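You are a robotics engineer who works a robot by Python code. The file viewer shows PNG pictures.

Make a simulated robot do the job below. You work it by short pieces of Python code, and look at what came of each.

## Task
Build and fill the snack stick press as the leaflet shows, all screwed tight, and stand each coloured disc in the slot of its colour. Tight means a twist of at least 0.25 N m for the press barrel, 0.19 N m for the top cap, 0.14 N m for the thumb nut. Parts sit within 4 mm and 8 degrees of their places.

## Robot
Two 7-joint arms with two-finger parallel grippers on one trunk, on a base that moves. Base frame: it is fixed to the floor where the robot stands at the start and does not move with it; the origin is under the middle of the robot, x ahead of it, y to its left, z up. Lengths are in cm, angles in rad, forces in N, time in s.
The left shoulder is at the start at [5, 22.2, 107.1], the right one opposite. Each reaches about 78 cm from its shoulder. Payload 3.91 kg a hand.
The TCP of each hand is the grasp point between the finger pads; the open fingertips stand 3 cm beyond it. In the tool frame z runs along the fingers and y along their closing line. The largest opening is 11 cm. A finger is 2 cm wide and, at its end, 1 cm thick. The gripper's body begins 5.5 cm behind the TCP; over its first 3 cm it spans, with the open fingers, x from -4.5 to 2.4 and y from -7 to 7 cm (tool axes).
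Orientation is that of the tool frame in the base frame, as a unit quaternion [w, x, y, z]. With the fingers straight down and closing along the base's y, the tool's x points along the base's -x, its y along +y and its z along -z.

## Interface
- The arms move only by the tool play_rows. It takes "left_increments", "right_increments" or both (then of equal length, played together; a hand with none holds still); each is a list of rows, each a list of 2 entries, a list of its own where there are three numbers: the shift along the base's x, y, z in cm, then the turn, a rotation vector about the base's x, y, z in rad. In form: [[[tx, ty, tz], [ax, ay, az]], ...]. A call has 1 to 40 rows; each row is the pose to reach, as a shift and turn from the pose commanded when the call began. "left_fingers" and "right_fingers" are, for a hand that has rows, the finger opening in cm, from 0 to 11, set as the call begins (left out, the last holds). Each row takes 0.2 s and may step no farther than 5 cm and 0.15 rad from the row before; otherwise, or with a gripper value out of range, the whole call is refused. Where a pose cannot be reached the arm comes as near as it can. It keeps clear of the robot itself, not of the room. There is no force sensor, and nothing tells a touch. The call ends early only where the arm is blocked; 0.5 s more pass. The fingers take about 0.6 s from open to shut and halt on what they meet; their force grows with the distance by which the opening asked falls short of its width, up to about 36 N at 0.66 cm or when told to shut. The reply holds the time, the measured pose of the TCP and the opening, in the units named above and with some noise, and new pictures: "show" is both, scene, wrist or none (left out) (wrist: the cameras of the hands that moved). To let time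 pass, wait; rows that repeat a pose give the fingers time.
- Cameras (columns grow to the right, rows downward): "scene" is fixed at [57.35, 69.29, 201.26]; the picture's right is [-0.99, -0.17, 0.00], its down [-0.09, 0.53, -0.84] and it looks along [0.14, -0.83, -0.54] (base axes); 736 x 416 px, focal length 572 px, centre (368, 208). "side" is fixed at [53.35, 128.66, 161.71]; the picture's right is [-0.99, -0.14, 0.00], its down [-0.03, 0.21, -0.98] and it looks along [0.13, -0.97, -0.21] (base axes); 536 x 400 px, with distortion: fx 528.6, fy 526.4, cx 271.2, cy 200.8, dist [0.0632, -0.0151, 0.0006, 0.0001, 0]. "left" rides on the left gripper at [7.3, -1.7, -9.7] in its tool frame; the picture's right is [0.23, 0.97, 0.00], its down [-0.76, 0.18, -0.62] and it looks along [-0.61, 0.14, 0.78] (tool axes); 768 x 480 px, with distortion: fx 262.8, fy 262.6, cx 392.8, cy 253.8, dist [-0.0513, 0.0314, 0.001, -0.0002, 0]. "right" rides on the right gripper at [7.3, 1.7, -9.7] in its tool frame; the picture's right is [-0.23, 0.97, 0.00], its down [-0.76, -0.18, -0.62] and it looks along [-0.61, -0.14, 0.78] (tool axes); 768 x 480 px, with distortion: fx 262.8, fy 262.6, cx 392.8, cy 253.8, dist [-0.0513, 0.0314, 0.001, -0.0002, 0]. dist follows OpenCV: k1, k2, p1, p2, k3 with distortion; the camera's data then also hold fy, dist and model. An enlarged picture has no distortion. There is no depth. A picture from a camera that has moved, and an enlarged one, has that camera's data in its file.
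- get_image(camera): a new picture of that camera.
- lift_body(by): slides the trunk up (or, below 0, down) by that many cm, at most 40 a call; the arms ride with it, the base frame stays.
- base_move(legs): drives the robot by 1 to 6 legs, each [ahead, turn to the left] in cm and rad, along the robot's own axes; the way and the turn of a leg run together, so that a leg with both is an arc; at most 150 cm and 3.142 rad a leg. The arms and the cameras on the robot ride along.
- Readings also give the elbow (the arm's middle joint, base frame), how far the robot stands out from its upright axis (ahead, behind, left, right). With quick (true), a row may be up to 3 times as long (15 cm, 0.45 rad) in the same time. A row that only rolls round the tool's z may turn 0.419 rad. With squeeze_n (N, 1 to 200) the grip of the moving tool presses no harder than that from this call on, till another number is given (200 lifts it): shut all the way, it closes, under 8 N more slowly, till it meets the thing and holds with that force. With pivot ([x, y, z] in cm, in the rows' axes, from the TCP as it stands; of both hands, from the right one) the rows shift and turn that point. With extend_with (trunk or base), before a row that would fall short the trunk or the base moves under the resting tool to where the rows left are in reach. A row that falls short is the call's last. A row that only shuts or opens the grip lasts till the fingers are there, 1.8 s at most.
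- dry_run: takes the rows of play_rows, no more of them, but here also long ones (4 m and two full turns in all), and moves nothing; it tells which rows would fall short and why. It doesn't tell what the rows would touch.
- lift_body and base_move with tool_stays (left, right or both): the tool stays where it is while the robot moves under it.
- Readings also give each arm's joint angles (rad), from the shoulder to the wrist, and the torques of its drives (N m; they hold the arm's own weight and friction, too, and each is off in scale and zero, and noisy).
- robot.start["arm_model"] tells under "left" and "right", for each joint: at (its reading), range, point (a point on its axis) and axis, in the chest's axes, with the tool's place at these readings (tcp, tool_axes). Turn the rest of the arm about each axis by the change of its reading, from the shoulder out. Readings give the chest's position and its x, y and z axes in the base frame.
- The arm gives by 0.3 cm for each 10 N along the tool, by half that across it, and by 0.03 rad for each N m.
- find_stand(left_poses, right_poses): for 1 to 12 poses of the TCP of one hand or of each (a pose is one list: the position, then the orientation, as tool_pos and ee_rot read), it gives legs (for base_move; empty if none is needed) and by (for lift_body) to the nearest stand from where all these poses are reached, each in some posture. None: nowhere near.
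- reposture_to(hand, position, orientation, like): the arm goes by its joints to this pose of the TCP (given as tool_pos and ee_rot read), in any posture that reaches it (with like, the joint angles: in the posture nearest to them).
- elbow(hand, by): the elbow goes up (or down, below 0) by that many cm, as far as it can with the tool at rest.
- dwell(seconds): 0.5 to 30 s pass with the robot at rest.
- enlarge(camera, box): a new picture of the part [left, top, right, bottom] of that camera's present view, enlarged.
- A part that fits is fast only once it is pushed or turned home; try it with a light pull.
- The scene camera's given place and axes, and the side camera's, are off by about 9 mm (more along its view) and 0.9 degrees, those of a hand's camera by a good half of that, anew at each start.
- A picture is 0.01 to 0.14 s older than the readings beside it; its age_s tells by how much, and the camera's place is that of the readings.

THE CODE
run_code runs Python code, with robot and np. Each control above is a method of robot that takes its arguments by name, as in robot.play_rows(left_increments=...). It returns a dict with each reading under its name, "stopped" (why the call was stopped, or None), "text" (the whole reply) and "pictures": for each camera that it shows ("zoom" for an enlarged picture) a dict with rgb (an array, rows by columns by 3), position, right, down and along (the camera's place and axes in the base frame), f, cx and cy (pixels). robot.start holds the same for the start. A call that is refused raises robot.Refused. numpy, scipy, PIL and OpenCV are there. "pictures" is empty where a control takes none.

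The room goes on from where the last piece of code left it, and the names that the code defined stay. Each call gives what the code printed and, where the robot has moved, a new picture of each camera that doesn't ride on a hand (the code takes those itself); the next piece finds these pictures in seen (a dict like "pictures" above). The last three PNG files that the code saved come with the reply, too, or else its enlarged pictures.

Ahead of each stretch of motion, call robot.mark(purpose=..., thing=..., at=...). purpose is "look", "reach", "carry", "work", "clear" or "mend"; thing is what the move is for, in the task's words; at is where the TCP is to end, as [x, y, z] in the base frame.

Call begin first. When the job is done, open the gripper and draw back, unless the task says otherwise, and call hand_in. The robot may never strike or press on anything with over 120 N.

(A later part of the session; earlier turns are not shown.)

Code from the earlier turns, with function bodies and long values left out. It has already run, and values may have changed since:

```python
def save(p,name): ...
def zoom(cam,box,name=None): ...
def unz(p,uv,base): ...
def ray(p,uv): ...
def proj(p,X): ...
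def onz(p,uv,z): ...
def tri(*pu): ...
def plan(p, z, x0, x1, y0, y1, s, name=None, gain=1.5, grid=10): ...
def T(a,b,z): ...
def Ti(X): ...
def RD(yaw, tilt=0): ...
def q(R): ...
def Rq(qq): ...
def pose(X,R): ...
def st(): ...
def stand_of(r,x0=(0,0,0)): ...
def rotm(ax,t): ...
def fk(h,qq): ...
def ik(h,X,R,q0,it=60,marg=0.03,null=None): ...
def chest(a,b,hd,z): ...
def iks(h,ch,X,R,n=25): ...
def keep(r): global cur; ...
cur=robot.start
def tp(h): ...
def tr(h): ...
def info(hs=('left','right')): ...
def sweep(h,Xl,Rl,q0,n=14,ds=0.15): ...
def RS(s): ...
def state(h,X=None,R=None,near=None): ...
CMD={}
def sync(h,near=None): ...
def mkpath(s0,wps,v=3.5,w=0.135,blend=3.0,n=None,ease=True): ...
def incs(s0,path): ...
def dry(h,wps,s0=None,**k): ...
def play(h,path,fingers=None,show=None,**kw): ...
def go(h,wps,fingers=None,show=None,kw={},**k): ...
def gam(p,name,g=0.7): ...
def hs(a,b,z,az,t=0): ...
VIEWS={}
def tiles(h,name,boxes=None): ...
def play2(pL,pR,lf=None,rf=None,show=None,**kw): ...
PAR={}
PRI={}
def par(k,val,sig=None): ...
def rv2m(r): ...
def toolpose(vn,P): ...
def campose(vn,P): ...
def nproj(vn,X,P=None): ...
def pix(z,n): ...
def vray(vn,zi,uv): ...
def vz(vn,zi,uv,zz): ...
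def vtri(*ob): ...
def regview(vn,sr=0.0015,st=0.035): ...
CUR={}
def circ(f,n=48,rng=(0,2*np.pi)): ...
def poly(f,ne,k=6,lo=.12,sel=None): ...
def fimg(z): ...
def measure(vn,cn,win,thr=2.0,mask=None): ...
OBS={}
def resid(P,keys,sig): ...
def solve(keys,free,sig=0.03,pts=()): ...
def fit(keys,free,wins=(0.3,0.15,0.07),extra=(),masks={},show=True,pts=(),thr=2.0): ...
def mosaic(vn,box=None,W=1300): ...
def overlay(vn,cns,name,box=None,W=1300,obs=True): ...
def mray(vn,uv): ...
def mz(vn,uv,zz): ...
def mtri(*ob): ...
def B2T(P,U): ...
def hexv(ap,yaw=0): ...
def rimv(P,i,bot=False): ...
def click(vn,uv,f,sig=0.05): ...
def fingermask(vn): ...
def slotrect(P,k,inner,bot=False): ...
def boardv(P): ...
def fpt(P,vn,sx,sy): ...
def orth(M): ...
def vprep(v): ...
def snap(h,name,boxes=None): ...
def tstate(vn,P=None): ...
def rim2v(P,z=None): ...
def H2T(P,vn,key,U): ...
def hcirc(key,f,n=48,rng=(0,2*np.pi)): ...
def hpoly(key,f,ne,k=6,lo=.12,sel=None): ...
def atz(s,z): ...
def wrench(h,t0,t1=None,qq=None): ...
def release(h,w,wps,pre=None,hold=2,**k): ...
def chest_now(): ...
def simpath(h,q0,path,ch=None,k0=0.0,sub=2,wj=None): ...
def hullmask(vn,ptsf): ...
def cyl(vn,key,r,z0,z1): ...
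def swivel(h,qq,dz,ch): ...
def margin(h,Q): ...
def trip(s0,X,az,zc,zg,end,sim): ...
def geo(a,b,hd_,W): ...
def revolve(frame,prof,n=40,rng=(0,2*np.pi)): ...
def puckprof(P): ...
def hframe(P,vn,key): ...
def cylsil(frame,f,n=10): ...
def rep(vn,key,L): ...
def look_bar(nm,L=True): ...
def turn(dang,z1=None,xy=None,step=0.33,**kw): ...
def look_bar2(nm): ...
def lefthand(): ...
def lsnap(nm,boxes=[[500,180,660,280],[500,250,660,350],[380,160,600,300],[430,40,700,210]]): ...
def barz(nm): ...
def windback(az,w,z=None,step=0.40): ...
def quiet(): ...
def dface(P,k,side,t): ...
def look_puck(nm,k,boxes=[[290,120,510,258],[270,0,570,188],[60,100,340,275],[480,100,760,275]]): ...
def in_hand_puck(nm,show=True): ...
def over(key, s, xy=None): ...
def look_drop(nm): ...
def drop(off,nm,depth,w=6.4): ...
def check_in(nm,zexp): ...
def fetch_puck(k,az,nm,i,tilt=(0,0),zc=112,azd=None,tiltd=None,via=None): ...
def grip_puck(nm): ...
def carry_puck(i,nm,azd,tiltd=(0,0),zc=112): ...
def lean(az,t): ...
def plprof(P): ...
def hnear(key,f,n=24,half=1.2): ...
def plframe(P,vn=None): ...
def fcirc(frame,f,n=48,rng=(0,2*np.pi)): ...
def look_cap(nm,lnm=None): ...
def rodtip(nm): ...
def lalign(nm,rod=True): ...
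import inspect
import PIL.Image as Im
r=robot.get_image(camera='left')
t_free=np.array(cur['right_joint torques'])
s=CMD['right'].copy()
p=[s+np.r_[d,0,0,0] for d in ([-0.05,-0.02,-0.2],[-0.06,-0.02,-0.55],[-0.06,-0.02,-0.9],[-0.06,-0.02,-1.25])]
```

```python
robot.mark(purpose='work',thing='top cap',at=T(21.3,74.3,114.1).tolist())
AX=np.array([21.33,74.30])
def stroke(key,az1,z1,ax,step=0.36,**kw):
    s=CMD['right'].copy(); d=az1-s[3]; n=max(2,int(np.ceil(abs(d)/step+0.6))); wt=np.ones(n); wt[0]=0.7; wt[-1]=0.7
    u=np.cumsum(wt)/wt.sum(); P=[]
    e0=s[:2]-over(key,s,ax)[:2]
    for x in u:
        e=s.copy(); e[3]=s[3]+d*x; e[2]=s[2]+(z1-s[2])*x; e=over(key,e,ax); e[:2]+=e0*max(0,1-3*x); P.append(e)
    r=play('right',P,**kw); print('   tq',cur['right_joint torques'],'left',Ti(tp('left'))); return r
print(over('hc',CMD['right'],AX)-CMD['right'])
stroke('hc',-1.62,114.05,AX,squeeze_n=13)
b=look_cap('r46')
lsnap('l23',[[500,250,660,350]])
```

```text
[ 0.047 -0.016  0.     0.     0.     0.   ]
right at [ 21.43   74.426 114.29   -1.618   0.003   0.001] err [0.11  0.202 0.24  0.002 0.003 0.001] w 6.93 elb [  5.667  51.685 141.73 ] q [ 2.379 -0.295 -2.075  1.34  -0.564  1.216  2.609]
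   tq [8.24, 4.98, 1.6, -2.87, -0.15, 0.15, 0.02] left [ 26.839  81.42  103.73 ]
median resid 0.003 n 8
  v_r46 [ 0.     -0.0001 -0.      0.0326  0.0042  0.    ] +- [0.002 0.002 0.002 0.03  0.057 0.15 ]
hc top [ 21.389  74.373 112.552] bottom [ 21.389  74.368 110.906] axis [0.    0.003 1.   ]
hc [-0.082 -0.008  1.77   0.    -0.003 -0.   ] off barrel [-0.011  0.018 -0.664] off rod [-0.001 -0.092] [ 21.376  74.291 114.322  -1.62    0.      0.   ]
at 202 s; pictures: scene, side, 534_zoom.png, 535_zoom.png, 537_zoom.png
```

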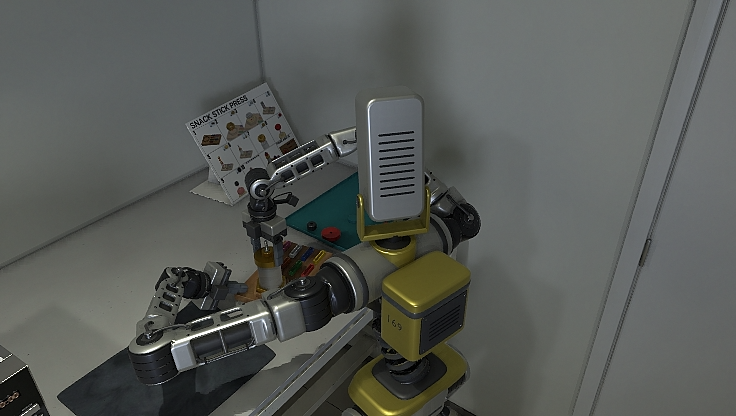

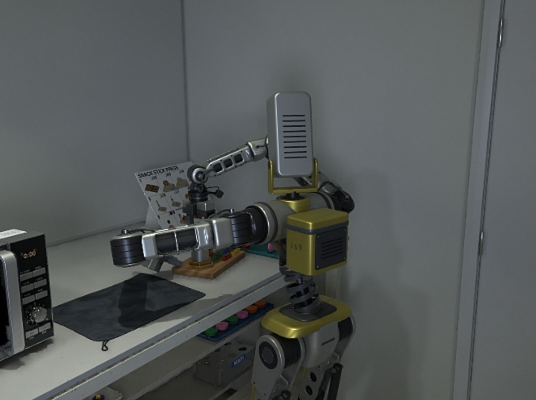

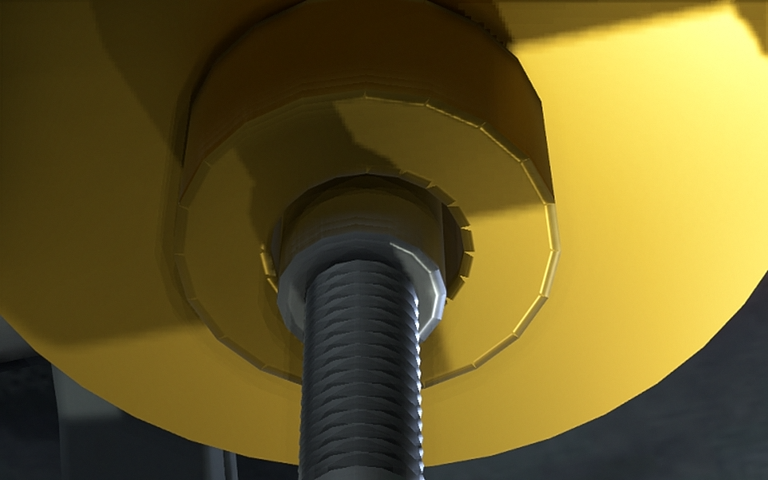

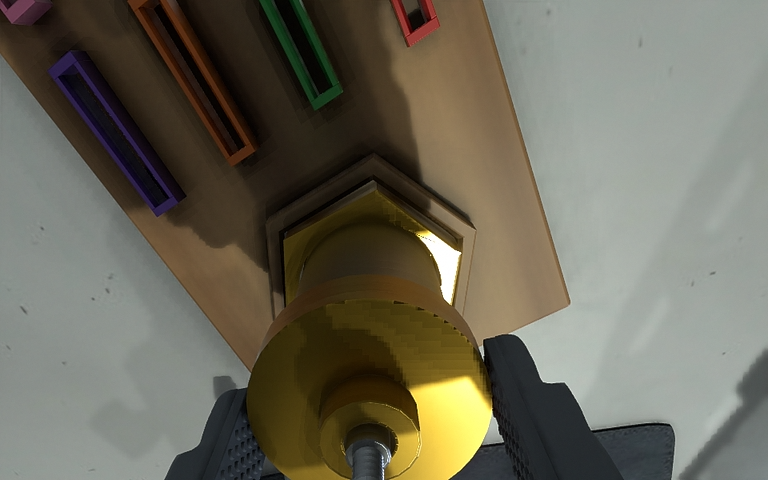

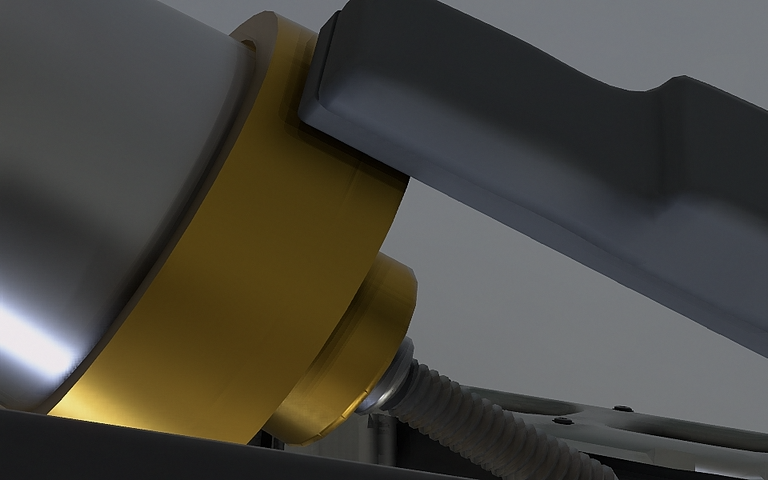

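```python
par('capz',[110.9],[1.0])
CUR['capnear']=lambda P:None
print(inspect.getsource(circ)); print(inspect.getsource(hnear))
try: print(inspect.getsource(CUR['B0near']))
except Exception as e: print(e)
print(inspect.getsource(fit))
```

```text
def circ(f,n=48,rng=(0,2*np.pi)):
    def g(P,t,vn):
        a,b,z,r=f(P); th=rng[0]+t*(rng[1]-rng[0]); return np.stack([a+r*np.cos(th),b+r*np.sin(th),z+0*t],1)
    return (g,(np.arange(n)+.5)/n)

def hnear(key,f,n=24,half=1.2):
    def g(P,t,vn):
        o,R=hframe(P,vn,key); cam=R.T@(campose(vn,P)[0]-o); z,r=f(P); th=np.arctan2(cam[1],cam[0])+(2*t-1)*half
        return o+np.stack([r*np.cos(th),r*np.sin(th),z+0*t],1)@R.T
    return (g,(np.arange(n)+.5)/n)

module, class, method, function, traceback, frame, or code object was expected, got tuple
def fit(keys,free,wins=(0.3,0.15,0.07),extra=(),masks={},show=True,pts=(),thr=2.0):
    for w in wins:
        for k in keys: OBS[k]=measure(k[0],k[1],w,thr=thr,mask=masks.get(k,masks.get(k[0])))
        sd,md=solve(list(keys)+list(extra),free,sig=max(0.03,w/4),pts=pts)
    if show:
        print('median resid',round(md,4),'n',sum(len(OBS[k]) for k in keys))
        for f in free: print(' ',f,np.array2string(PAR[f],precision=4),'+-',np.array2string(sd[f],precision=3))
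at 202 s; pictures: none, as the robot has not moved
```

```python
def nearc(f,n=30,half=0.9):
    def g(P,t,vn):
        a,b,z,r=f(P); c=campose(vn,P)[0]; th=np.arctan2(c[1]-b,c[0]-a)+(2*t-1)*half
        return np.stack([a+r*np.cos(th),b+r*np.sin(th),z+0*t],1)
    return (g,(np.arange(n)+.5)/n)
CUR['capnear']=nearc(lambda P:(P['B0'][0],P['B0'][1],P['capz'][0],3.49),half=0.7)
CUR['captopn']=nearc(lambda P:(P['B0'][0],P['B0'][1],P['capz'][0]+1.65,3.49),half=0.7)
def capz(nm,z0=None):
    if nm not in VIEWS: lsnap(nm,[[500,250,660,350]])
    if z0 is not None: PAR['capz']=np.array([z0])
    fit([(nm,'capnear'),(nm,'captopn')],['capz'],wins=(0.2,0.1,0.04),show=False,thr=3); print(nm,'cap bottom',PAR['capz'],len(OBS[(nm,'capnear')]),len(OBS[(nm,'captopn')]))
capz('l22',111.04); capz('l23',110.9)
windback(4.1,8.6,z=113.75)
capz('l24')
s=CMD['right'].copy(); s[:2]=[21.30,74.27]
play('right',[s],fingers=0,squeeze_n=13)
PAR['hc0']=np.zeros(6)
stroke('hc0',-1.62,113.55,np.array([21.31,74.24]),squeeze_n=13)
capz('l25',PAR['capz'][0]-0.18)
```

```text
l22 cap bottom [110.97] 30 3
l23 cap bottom [110.788] 30 5
right at [ 21.448  74.3   113.68    4.105  -0.001   0.002] err [ 0.128  0.077 -0.07   0.005 -0.001  0.002] w 8.65 elb [ 12.433  47.268 129.11 ] q [ 1.806 -0.188 -1.457  1.342 -1.358  1.689 -2.782]
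l24 cap bottom [110.789] 30 4
right at [ 21.287  74.332 113.82    4.105   0.001  -0.002] err [-0.013  0.062  0.07   0.005  0.001 -0.002] w 6.94 elb [ 12.804  47.107 128.92 ] q [ 1.808 -0.185 -1.459  1.347 -1.36   1.688 -2.777]
right at [ 21.398  74.309 113.59   -1.618   0.003   0.001] err [0.088 0.069 0.04  0.002 0.003 0.001] w 6.94 elb [  6.427  51.328 141.28 ] q [ 2.356 -0.29  -2.063  1.354 -0.604  1.208  2.635]
   tq [9.87, 6.13, 2.7, -3.45, -0.06, 0.3, 0.06] left [ 26.848  81.425 103.72 ]
l25 cap bottom [110.604] 30 17
at 211 s; pictures: scene, side, 541_zoom.png, 545_zoom.png
```

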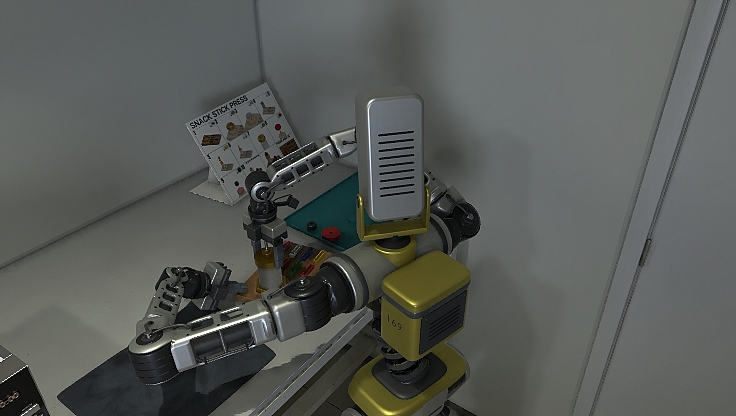

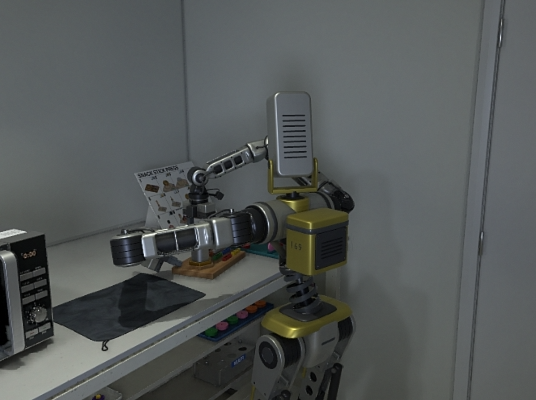

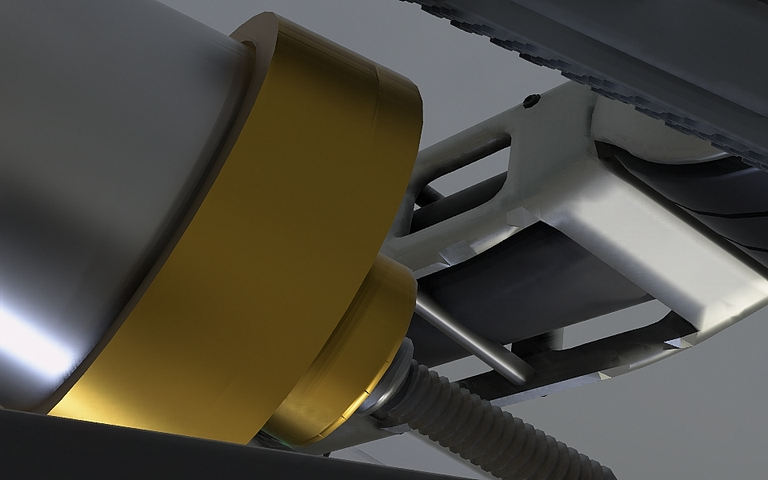

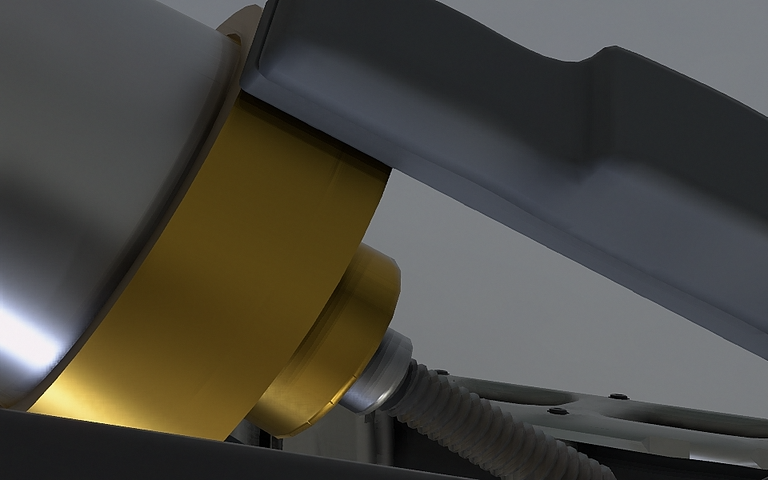

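```python
windback(4.1,8.6,z=113.55)
s=CMD['right'].copy(); s[:2]=[21.32,74.26]
play('right',[s],fingers=0,squeeze_n=12)
stroke('hc0',-1.62,113.37,np.array([21.31,74.25]),squeeze_n=12)
capz('l26',PAR['capz'][0]-0.18)
```

```text
right at [ 21.398  74.309 113.61    4.105  -0.005   0.003] err [ 0.088  0.069  0.06   0.005 -0.005  0.003] w 8.6 elb [ 12.732  47.004 128.87 ] q [ 1.798 -0.183 -1.454  1.349 -1.365  1.689 -2.779]
right at [ 21.34   74.426 113.64    4.105  -0.004   0.002] err [ 0.02   0.166  0.09   0.005 -0.004  0.002] w 6.97 elb [ 12.871  47.219 128.79 ] q [ 1.798 -0.187 -1.456  1.344 -1.365  1.691 -2.78 ]
right at [ 21.501  74.283 113.44   -1.623   0.002   0.003] err [ 0.191  0.033  0.07  -0.003  0.002  0.003] w 6.98 elb [  6.114  51.216 141.05 ] q [ 2.337 -0.279 -2.046  1.354 -0.628  1.215  2.653]
   tq [9.9, 6.76, 3.0, -3.79, -0.2, 0.37, 0.04] left [ 26.848  81.425 103.72 ]
l26 cap bottom [110.454] 29 24
at 220 s; pictures: scene, side, 551_zoom.png
```

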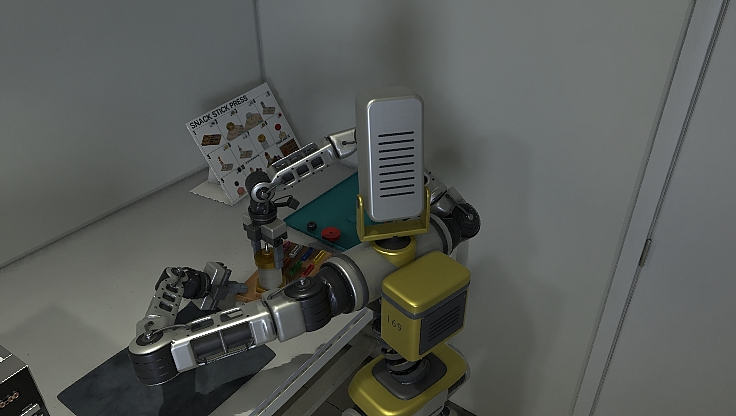

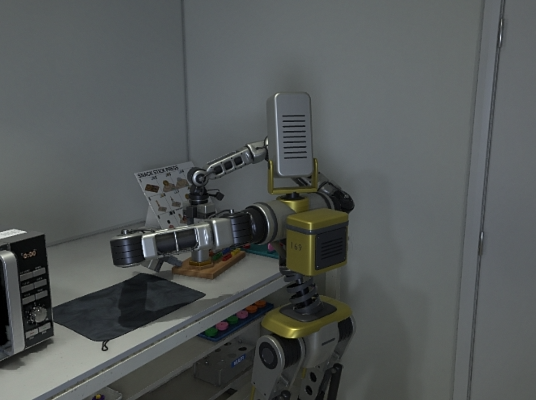

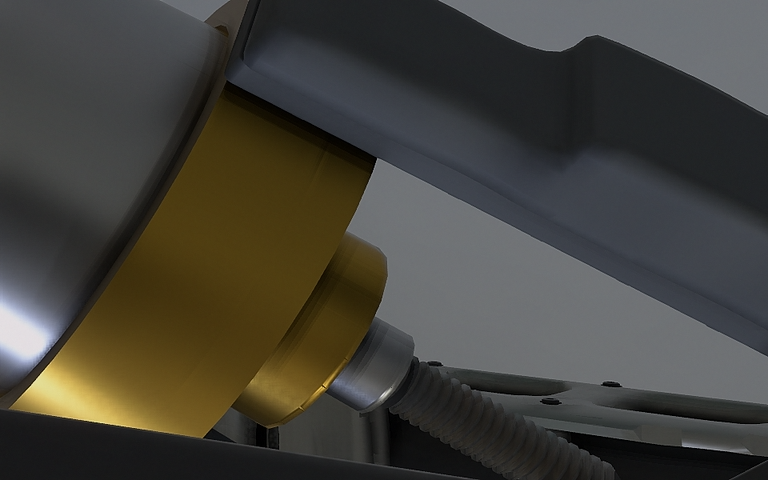

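```python
windback(4.1,8.6,z=113.4)
capz('l27',110.42)
s=CMD['right'].copy(); s[:2]=[21.32,74.24]
play('right',[s],fingers=0,squeeze_n=12)
stroke('hc0',2.1,113.33,np.array([21.31,74.25]),squeeze_n=12)
capz('l28',PAR['capz'][0]-0.06)
```

```text
right at [ 21.474  74.292 113.55    4.103  -0.003   0.   ] err [ 0.164  0.042  0.15   0.003 -0.003  0.   ] w 8.55 elb [ 12.741  46.83  128.54 ] q [ 1.794 -0.187 -1.454  1.346 -1.368  1.691 -2.779]
l27 cap bottom [110.439] 30 26
right at [ 21.336  74.189 113.38    4.105   0.      0.   ] err [ 0.016 -0.051 -0.02   0.005  0.     0.   ] w 6.86 elb [ 12.858  46.977 128.69 ] q [ 1.794 -0.183 -1.456  1.353 -1.37   1.688 -2.777]
right at [ 21.322  74.417 113.41    2.107  -0.001   0.002] err [ 0.012  0.167  0.08   0.007 -0.001  0.002] w 6.98 elb [ 11.847  47.276 131.65 ] q [ 1.902 -0.176 -1.58   1.353 -1.234  1.573 -0.812]
   tq [9.82, 3.28, 5.08, -1.57, 0.15, 0.42, 0.24] left [ 26.848  81.425 103.73 ]
l28 cap bottom [110.412] 30 11
at 228 s; pictures: scene, side, 555_zoom.png, 559_zoom.png
```

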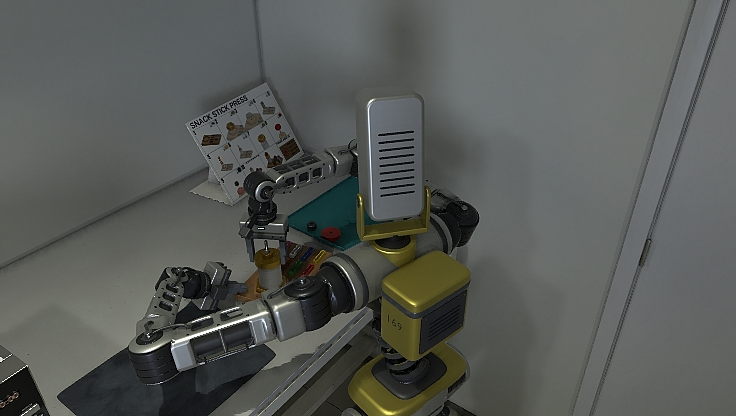

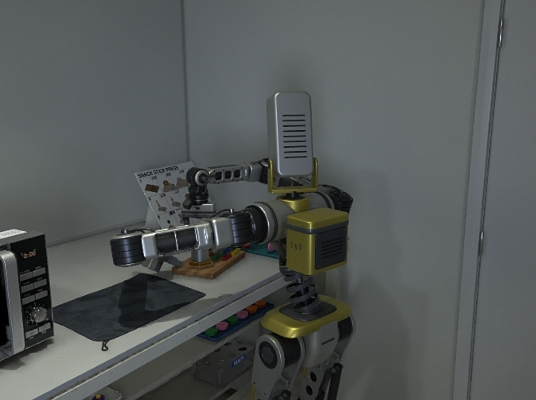

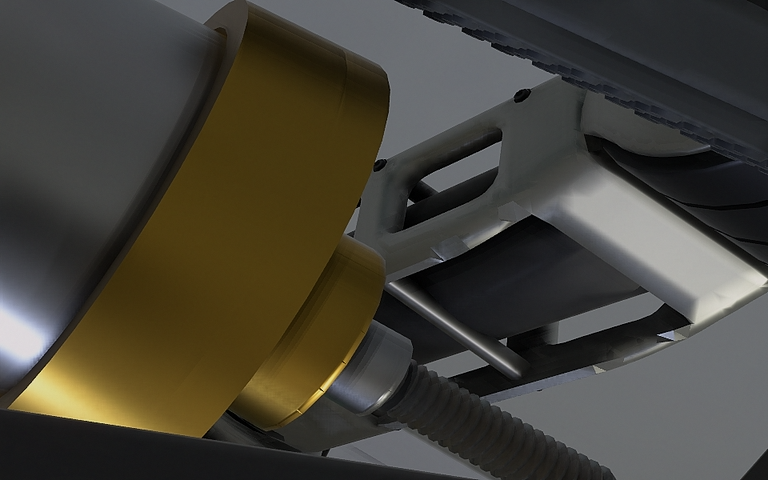

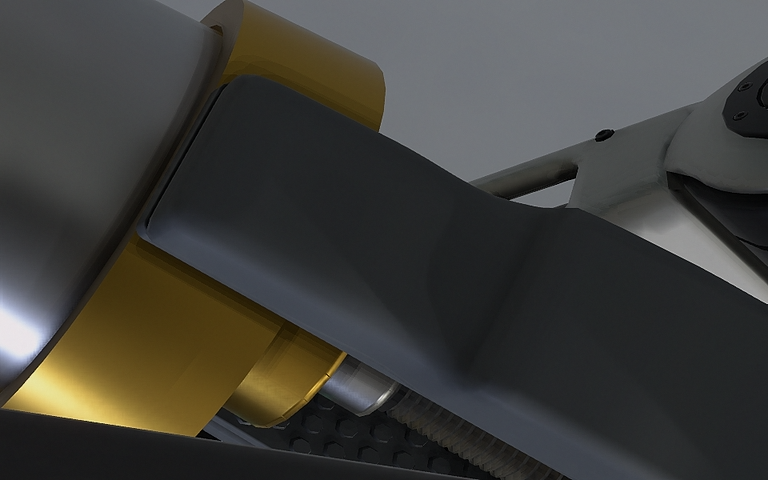

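```python
s=CMD['right'].copy()
def tq7(n=3):
    return [robot.get_image(camera='right').get('right_joint torques',[None]*7)[6] for i in range(n)]
e=s.copy(); e[3]-=0.18
play('right',[s,s+(e-s)*0.5,e],fingers=0,squeeze_n=24)
print(cur['right_joint torques'], Ti(tp('left')))
print(tq7())
capz('l29',PAR['capz'][0])
```

```text
right at [ 21.461  74.363 113.37    1.942   0.001   0.004] err [0.151 0.113 0.04  0.022 0.001 0.004] w 6.94 elb [ 11.967  47.236 132.47 ] q [ 1.934 -0.175 -1.611  1.358 -1.201  1.545 -0.651]
[10.98, 3.31, 5.52, -1.89, 0.43, 0.27, 0.7] [ 26.848  81.425 103.72 ]
[None, None, None]
l29 cap bottom [110.376] 30 3
at 228 s; pictures: scene, side, 566_zoom.png
```

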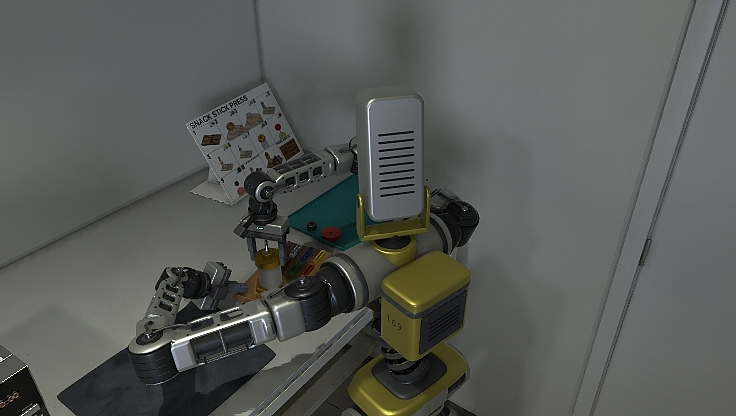

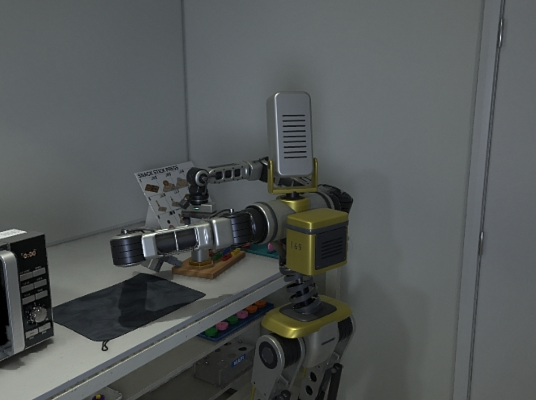

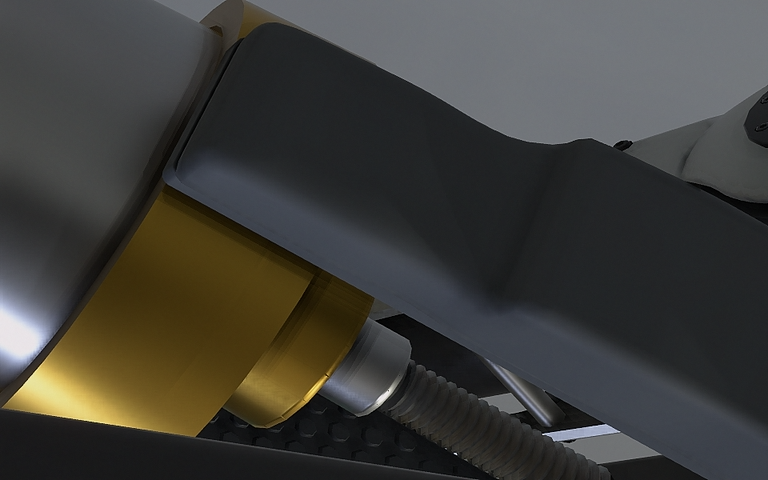

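```python
import os,glob
print(os.getcwd()); fs=sorted(glob.glob('*.png'),key=os.path.getmtime); print([f for f in fs if 'zoom' not in f or not f[0].isdigit()])
print([ (k,VIEWS[k].get('h',None)) for k in VIEWS])
print(VIEWS['r44'].keys())
zoom('scene',[180,80,310,205],'leaf')
```

```text
/workdir/runs/start0
['c.png', 'a.png', 'b.png', 'a_r.png', 'a_l.png']
[('r3', 'right'), ('l5', 'left'), ('r4', 'right'), ('r5', 'right'), ('l6', 'left'), ('r6', 'right'), ('r7', 'right'), ('r8', 'right'), ('r9', 'right'), ('r10', 'right'), ('rA', 'right'), ('rB', 'right'), ('r11', 'right'), ('r12', 'right'), ('r13', 'right'), ('r14', 'right'), ('l7', 'left'), ('r15', 'right'), ('l8', 'left'), ('r16', 'right'), ('r17', 'right'), ('l9', 'left'), ('r18', 'right'), ('r19', 'right'), ('r20', 'right'), ('r21', 'right'), ('l10', 'left'), ('l11', 'left'), ('l12', 'left'), ('l13', 'left'), ('l14', 'left'), ('l15_0', 'left'), ('l16_0', 'left'), ('r22', 'right'), ('l17', 'left'), ('r23', 'right'), ('r24', 'right'), ('r25', 'right'), ('r26', 'right'), ('r27', 'right'), ('r28', 'right'), ('r29', 'right'), ('r30', 'right'), ('r31', 'right'), ('r32', 'right'), ('r33', 'right'), ('r34', 'right'), ('r35', 'right'), ('r36', 'right'), ('r37', 'right'), ('l18', 'left'), ('r38', 'right'), ('r39', 'right'), ('r40', 'right'), ('r41', 'right'), ('r42', 'right'), ('l19', 'left'), ('r43', 'right'), ('l20', 'left'), ('r44', 'right'), ('l21', 'left'), ('r45', 'right'), ('l22', 'left'), ('r46', 'right'), ('l23', 'left'), ('l24', 'left'), ('l25', 'left'), ('l26', 'left'), ('l27', 'left'), ('l28', 'left'), ('l29', 'left')]
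dict_keys(['h', 'base', 'z', 'X', 'R', 'w', 'q', 'cmd', 'o', 'Rc', 'Rt', 'Xt'])
Traceback (most recent call last):
  File "code115", line 5, in <module>
    zoom('scene',[180,80,310,205],'leaf')
    ~~~~^^^^^^^^^^^^^^^^^^^^^^^^^^^^^^^^^
  File "code2", line 4, in zoom
    if name: save(p,name)
             ~~~~^^^^^^^^
  File "code1", line 5, in save
    Image.fromarray(np.asarray(p['rgb']).astype(np.uint8)).save(name)
    ~~~~~~~~~~~~~~~~~~~~~~~~~~~~~~~~~~~~~~~~~~~~~~~~~~~~~~~~~~~^^^^^^
ValueError: unknown file extension:
at 228 s; pictures: 568_zoom.png
```

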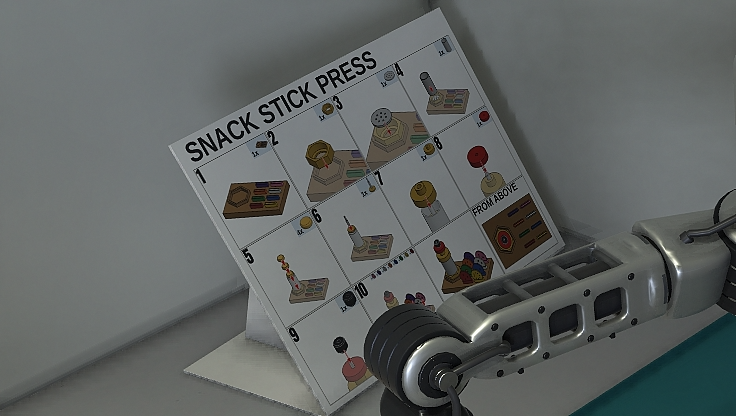

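```python
s=CMD['right'].copy(); s[3]=1.94
W0=np.array([25.70,44.66,105.5,1.35,0,0])
wps=[atz(s,121.8),np.array([23.5,62,121.8,1.7,0,0]),atz(W0,111),W0]
P=mkpath(s,wps); print(len(P)); 
Q=simpath('right',np.array(cur['right_joint angles']),P); print(np.round(Q[[0,len(Q)//2,-1]],2)); print(Q[:,8].min())
print(dry('right',wps))
print(np.round(np.array(P)[:,:4],1))
```

```text
15
[[  1.96  -0.18  -1.59   1.33  -1.18   1.58  -0.66  11.22  47.23 133.08   0.  ]
 [  2.     0.28  -1.6    1.53  -1.16   1.67  -0.58   7.83  33.99 134.24   0.  ]
 [  1.79   0.61  -1.8    1.67  -1.4    1.46  -0.55   4.29  25.51 127.33   0.  ]]
25.50957523842395
15 rows: every row is in reach
[[ 21.31   74.25  115.144   1.924   0.      0.   ]
 [ 21.31   74.25  118.443   1.932   0.      0.   ]
 [ 21.513  73.115 121.36    1.917   0.      0.   ]
 [ 22.08   69.943 121.8     1.856   0.      0.   ]
 [ 22.66   66.696 121.8     1.792   0.      0.   ]
 [ 23.231  63.452 121.693   1.728   0.      0.   ]
 [ 23.704  60.352 120.718   1.667   0.      0.   ]
 [ 24.065  57.545 119.025   1.61    0.      0.   ]
 [ 24.418  54.761 117.291   1.554   0.      0.   ]
 [ 24.772  51.977 115.557   1.498   0.      0.   ]
 [ 25.125  49.193 113.823   1.441   0.      0.   ]
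 [ 25.474  46.445 112.036   1.386   0.      0.   ]
 [ 25.687  44.761 109.287   1.352   0.      0.   ]
 [ 25.7    44.66  106.655   1.35    0.      0.   ]
 [ 25.7    44.66  105.5     1.35    0.      0.   ]]
[[ 21.3  74.2 115.1   1.9]
 [ 21.3  74.2 118.4   1.9]
 [ 21.5  73.1 121.4   1.9]
 [ 22.1  69.9 121.8   1.9]
 [ 22.7  66.7 121.8   1.8]
 [ 23.2  63.5 121.7   1.7]
 [ 23.7  60.4 120.7   1.7]
 [ 24.1  57.5 119.    1.6]
 [ 24.4  54.8 117.3   1.6]
 [ 24.8  52.  115.6   1.5]
 [ 25.1  49.2 113.8   1.4]
 [ 25.5  46.4 112.    1.4]
 [ 25.7  44.8 109.3   1.4]
 [ 25.7  44.7 106.7   1.4]
 [ 25.7  44.7 105.5   1.4]]
at 228 s; pictures: scene, side
```

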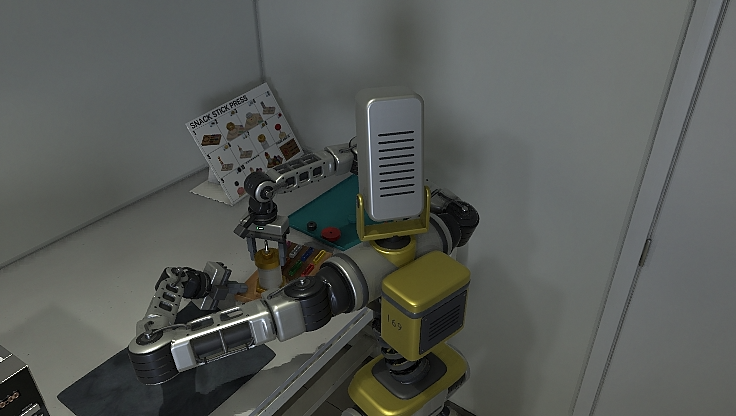

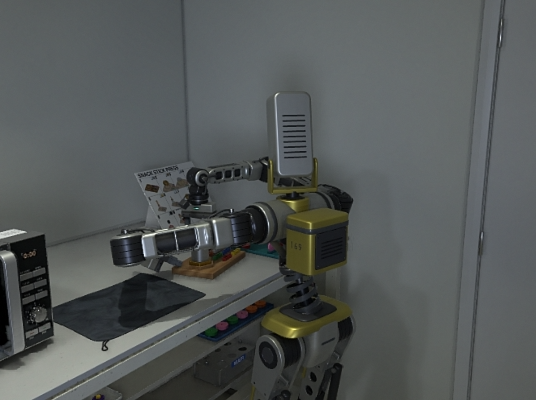

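```python
robot.mark(purpose='clear',thing='top cap',at=T(21.31,74.25,121.4).tolist())
robot.mark(purpose='reach',thing='red wheel',at=T(25.7,44.66,102.75).tolist())
release('right',7.9,wps,pre=s,kw={}) if False else play('right',[s]*2+list(mkpath(s,wps)),fingers=7.9,squeeze_n=200)
snap('right','r47',[[280,100,510,244],[310,140,480,246],[230,120,560,326]]); PRI['v_r47']=(np.zeros(6),np.array([.002]*3+[.08]*3))
lsnap('l30',[[500,250,660,350],[580,280,680,342]])
zoom('scene',[180,80,310,205],'leaf.png')
overlay('r47',['red','redh','thumbh'],'o.png')
```

```text
right at [ 25.864  44.994 105.48    1.353  -0.002   0.001] err [ 0.164  0.334 -0.02   0.003 -0.002  0.001] w 7.92 elb [  4.124  25.678 127.02 ] q [ 1.799  0.606 -1.792  1.663 -1.389  1.468 -0.557]
at 232 s; pictures: scene, side, leaf.png, o.png
```

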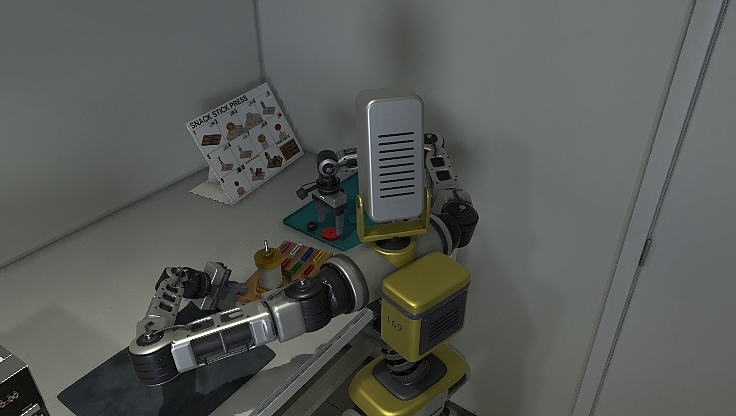

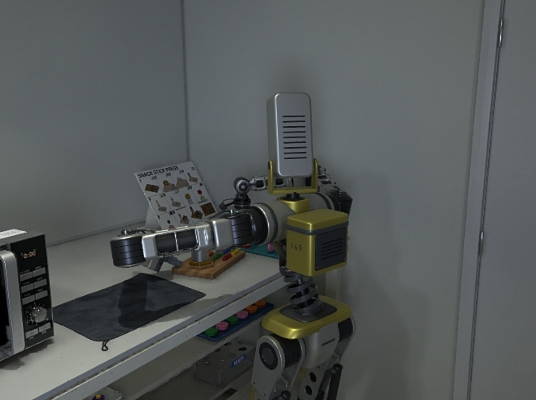

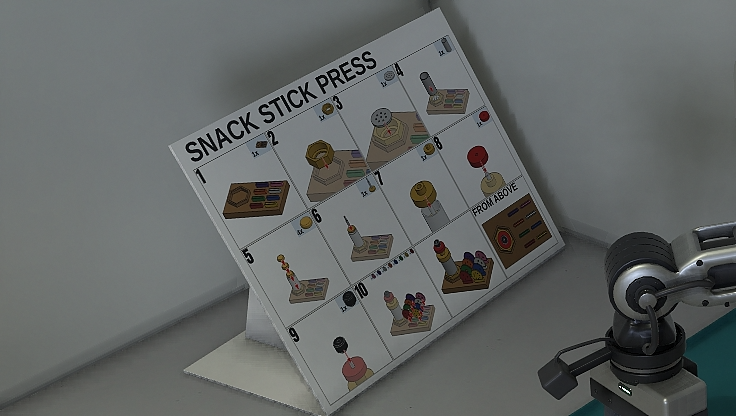

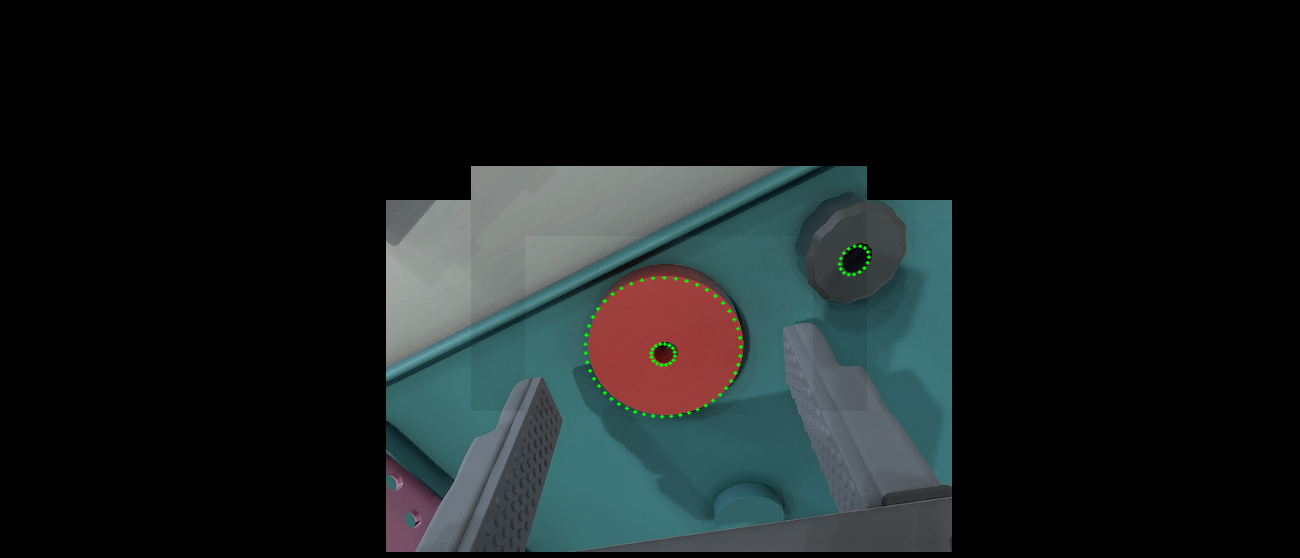

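```python
fit([('r47','red'),('r47','redh'),('r47','thumbh')],['v_r47'],wins=(0.25,0.12,0.05))
print(tstate('r47'), PAR['red'], PAR['thumb'])
zoom('scene',[252,135,300,180],'leaf2.png')
zoom('scene',[222,160,270,200],'leaf3.png')
overlay('l30',['capnear','captopn'],'o.png',box=[500,250,690,360])
```

```text
median resid 0.0042 n 80
  v_r47 [ 0.      0.0002 -0.0004 -0.1089  0.0003  0.0483] +- [0.002 0.002 0.002 0.014 0.019 0.03 ]
[ 25.784  44.854 105.619   1.354  -0.002   0.002] [ 25.748  44.72  100.646   2.896] [ 32.63   45.652 101.639   0.428]
at 232 s; pictures: leaf2.png, leaf3.png, o.png
```

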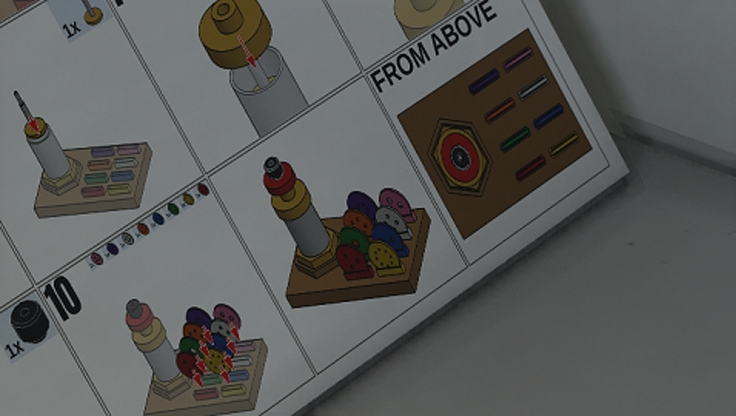

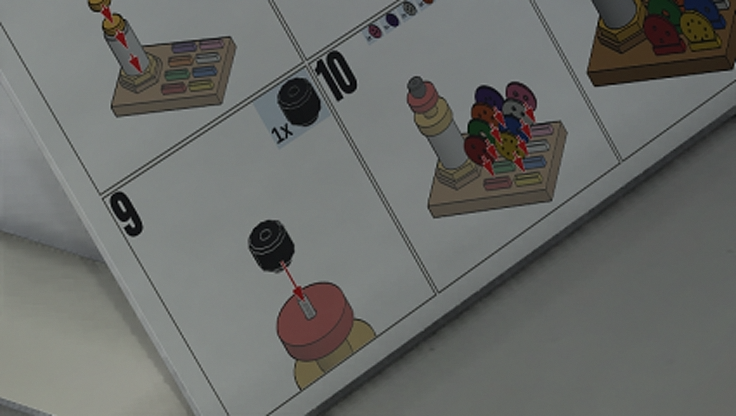

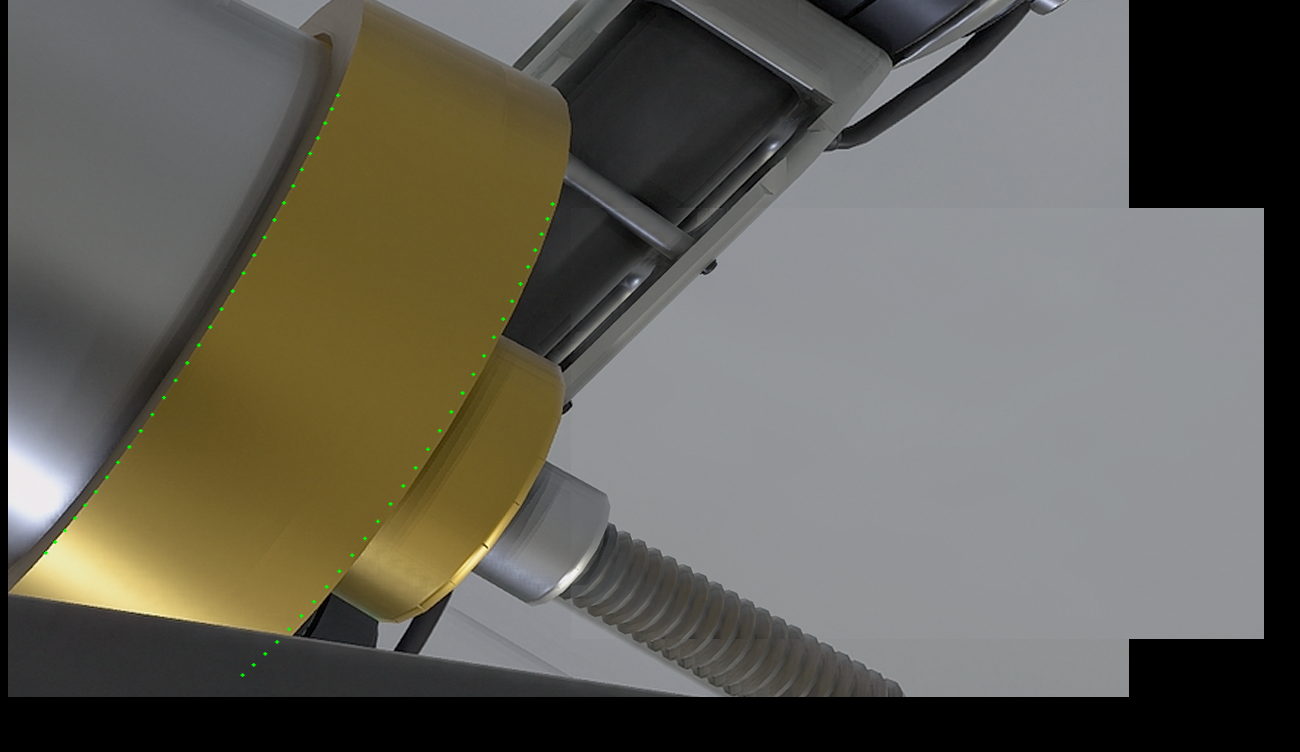

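```python
G=np.array([25.69,44.60,102.72,1.35,0,0])
go('right',[G],v=2.0)
play('right',[G],fingers=0,squeeze_n=20)
snap('right','r48',[[280,150,510,294],[310,170,480,276],[350,220,440,276]]); PRI['v_r48']=(np.zeros(6),np.array([.002]*3+[.08]*3))
print(PAR['ptip'],PAR['tip'])
overlay('r48',['red','redh'],'o.png',box=[260,140,530,310])
```

```text
right at [ 25.784  44.864 102.65    1.353  -0.004   0.001] err [ 0.094  0.264 -0.07   0.003 -0.004  0.001] w 7.92 elb [  4.795  25.679 126.08 ] q [ 1.747  0.604 -1.815  1.669 -1.436  1.417 -0.55 ]
right at [ 25.762  44.797 102.7     1.352   0.003   0.   ] err [ 0.072  0.197 -0.02   0.002  0.003  0.   ] w 5.56 elb [  4.683  25.433 125.74 ] q [ 1.747  0.609 -1.813  1.672 -1.44   1.415 -0.548]
[108.246   0.296] [ 21.376  74.469 116.916]
at 235 s; pictures: scene, side, o.png
```

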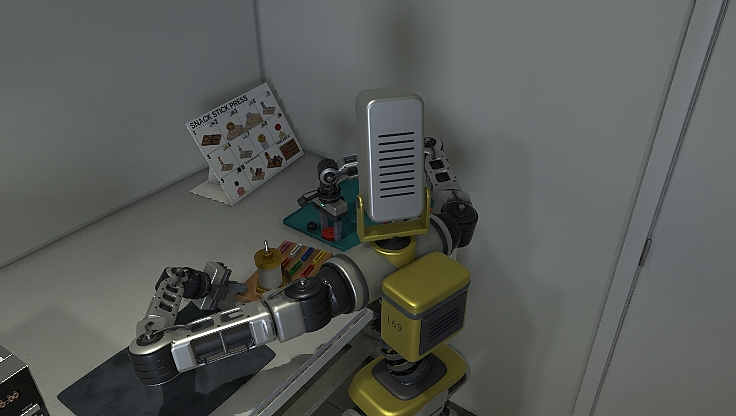

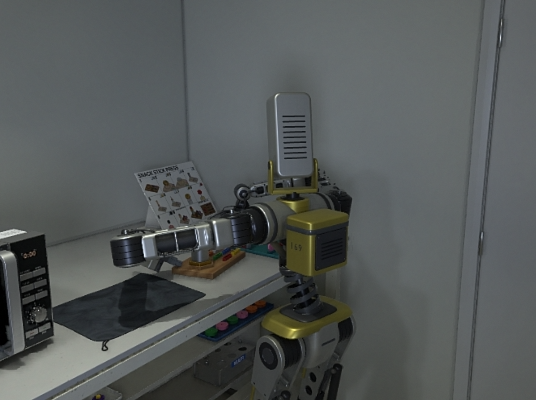

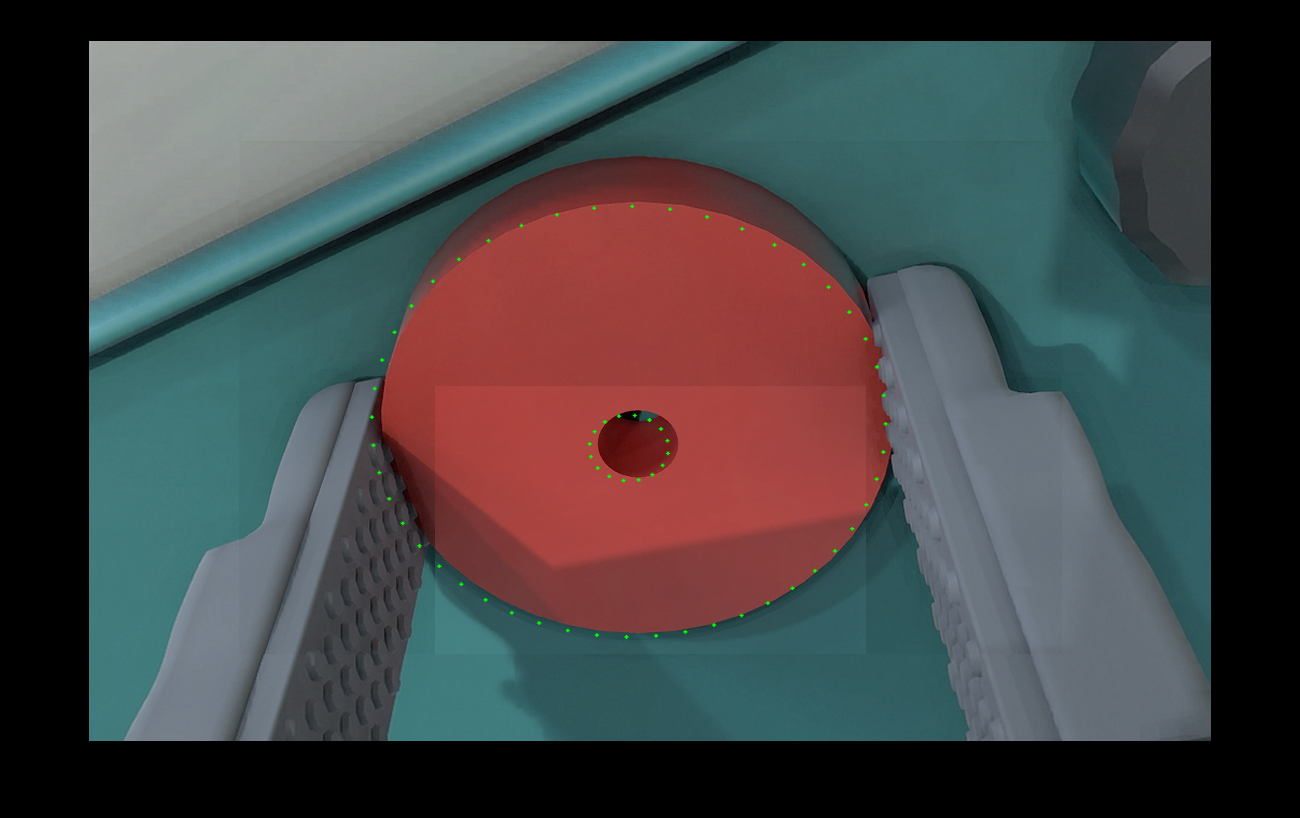

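```python
par('hw',[0.05,0,2.05,0,0,0],[.5,.5,.5,.02,.02,1e-4]); par('whd',[2.896,0.45,1.18],[.02,.03,.1])
CUR['hw_top']=hcirc('hw',lambda P:(0,P['whd'][0]),60); CUR['hw_h']=hcirc('hw',lambda P:(0,P['whd'][1]),20)
CUR['hw_bot']=hnear('hw',lambda P:(-P['whd'][2],P['whd'][0]),24,0.9)
hw=['hw_top','hw_h','hw_bot']
fit([('r48',c) for c in hw],['hw','whd'],wins=(0.2,0.1,0.04)); rep('r48','hw',PAR['whd'][2])
robot.mark(purpose='carry',thing='red wheel',at=T(21.35,74.3,117.6).tolist())
A=np.array([20.5,70.0,121.3,1.35,0,0])
wps=[atz(G,108),np.array([22.5,58,120,1.35,0,0]),A]
go('right',wps)
snap('right','r49',[[280,150,510,294],[300,60,500,185],[340,120,450,189]]); PRI['v_r49']=(np.zeros(6),np.array([.002]*3+[.1]*3))
fit([('r49',c) for c in hw],['hw'],wins=(0.15,0.08,0.04)); rep('r49','hw',PAR['whd'][2])
par('capT',[21.40,74.35,112.03],[.3,.3,.1])
CUR['capT']=circ(lambda P:np.r_[P['capT'],3.49],60); CUR['bossT']=circ(lambda P:np.r_[P['capT']+[0,0,1.30],1.39],30)
overlay('r49',hw+['capT','bossT','tip'],'o.png',box=[260,50,530,310])
```

```text
median resid 0.0022 n 101
  hw [-0.0563 -0.0113  2.1244  0.0003 -0.     -0.    ] +- [0.059 0.017 0.093 0.01  0.01  0.   ]
  whd [2.8945 0.4556 1.1874] +- [0.019 0.013 0.05 ]
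hw top [ 25.85   44.699 100.599] bottom [25.852 44.7   99.411] axis [-0.001 -0.     1.   ]
right at [ 20.695  70.087 121.36    1.352   0.003   0.   ] err [0.195 0.087 0.06  0.002 0.003 0.   ] w 5.56 elb [  9.546  43.853 136.66 ] q [ 2.086 -0.047 -1.545  1.388 -1.065  1.66  -0.12 ]
median resid 0.0024 n 102
  hw [-0.0656 -0.0156  2.1501  0.0003 -0.001  -0.    ] +- [0.022 0.012 0.042 0.01  0.009 0.   ]
hw top [ 20.505  70.085 119.225] bottom [ 20.507  70.086 118.038] axis [-0.002 -0.001  1.   ]
at 238 s; pictures: scene, side, o.png
```

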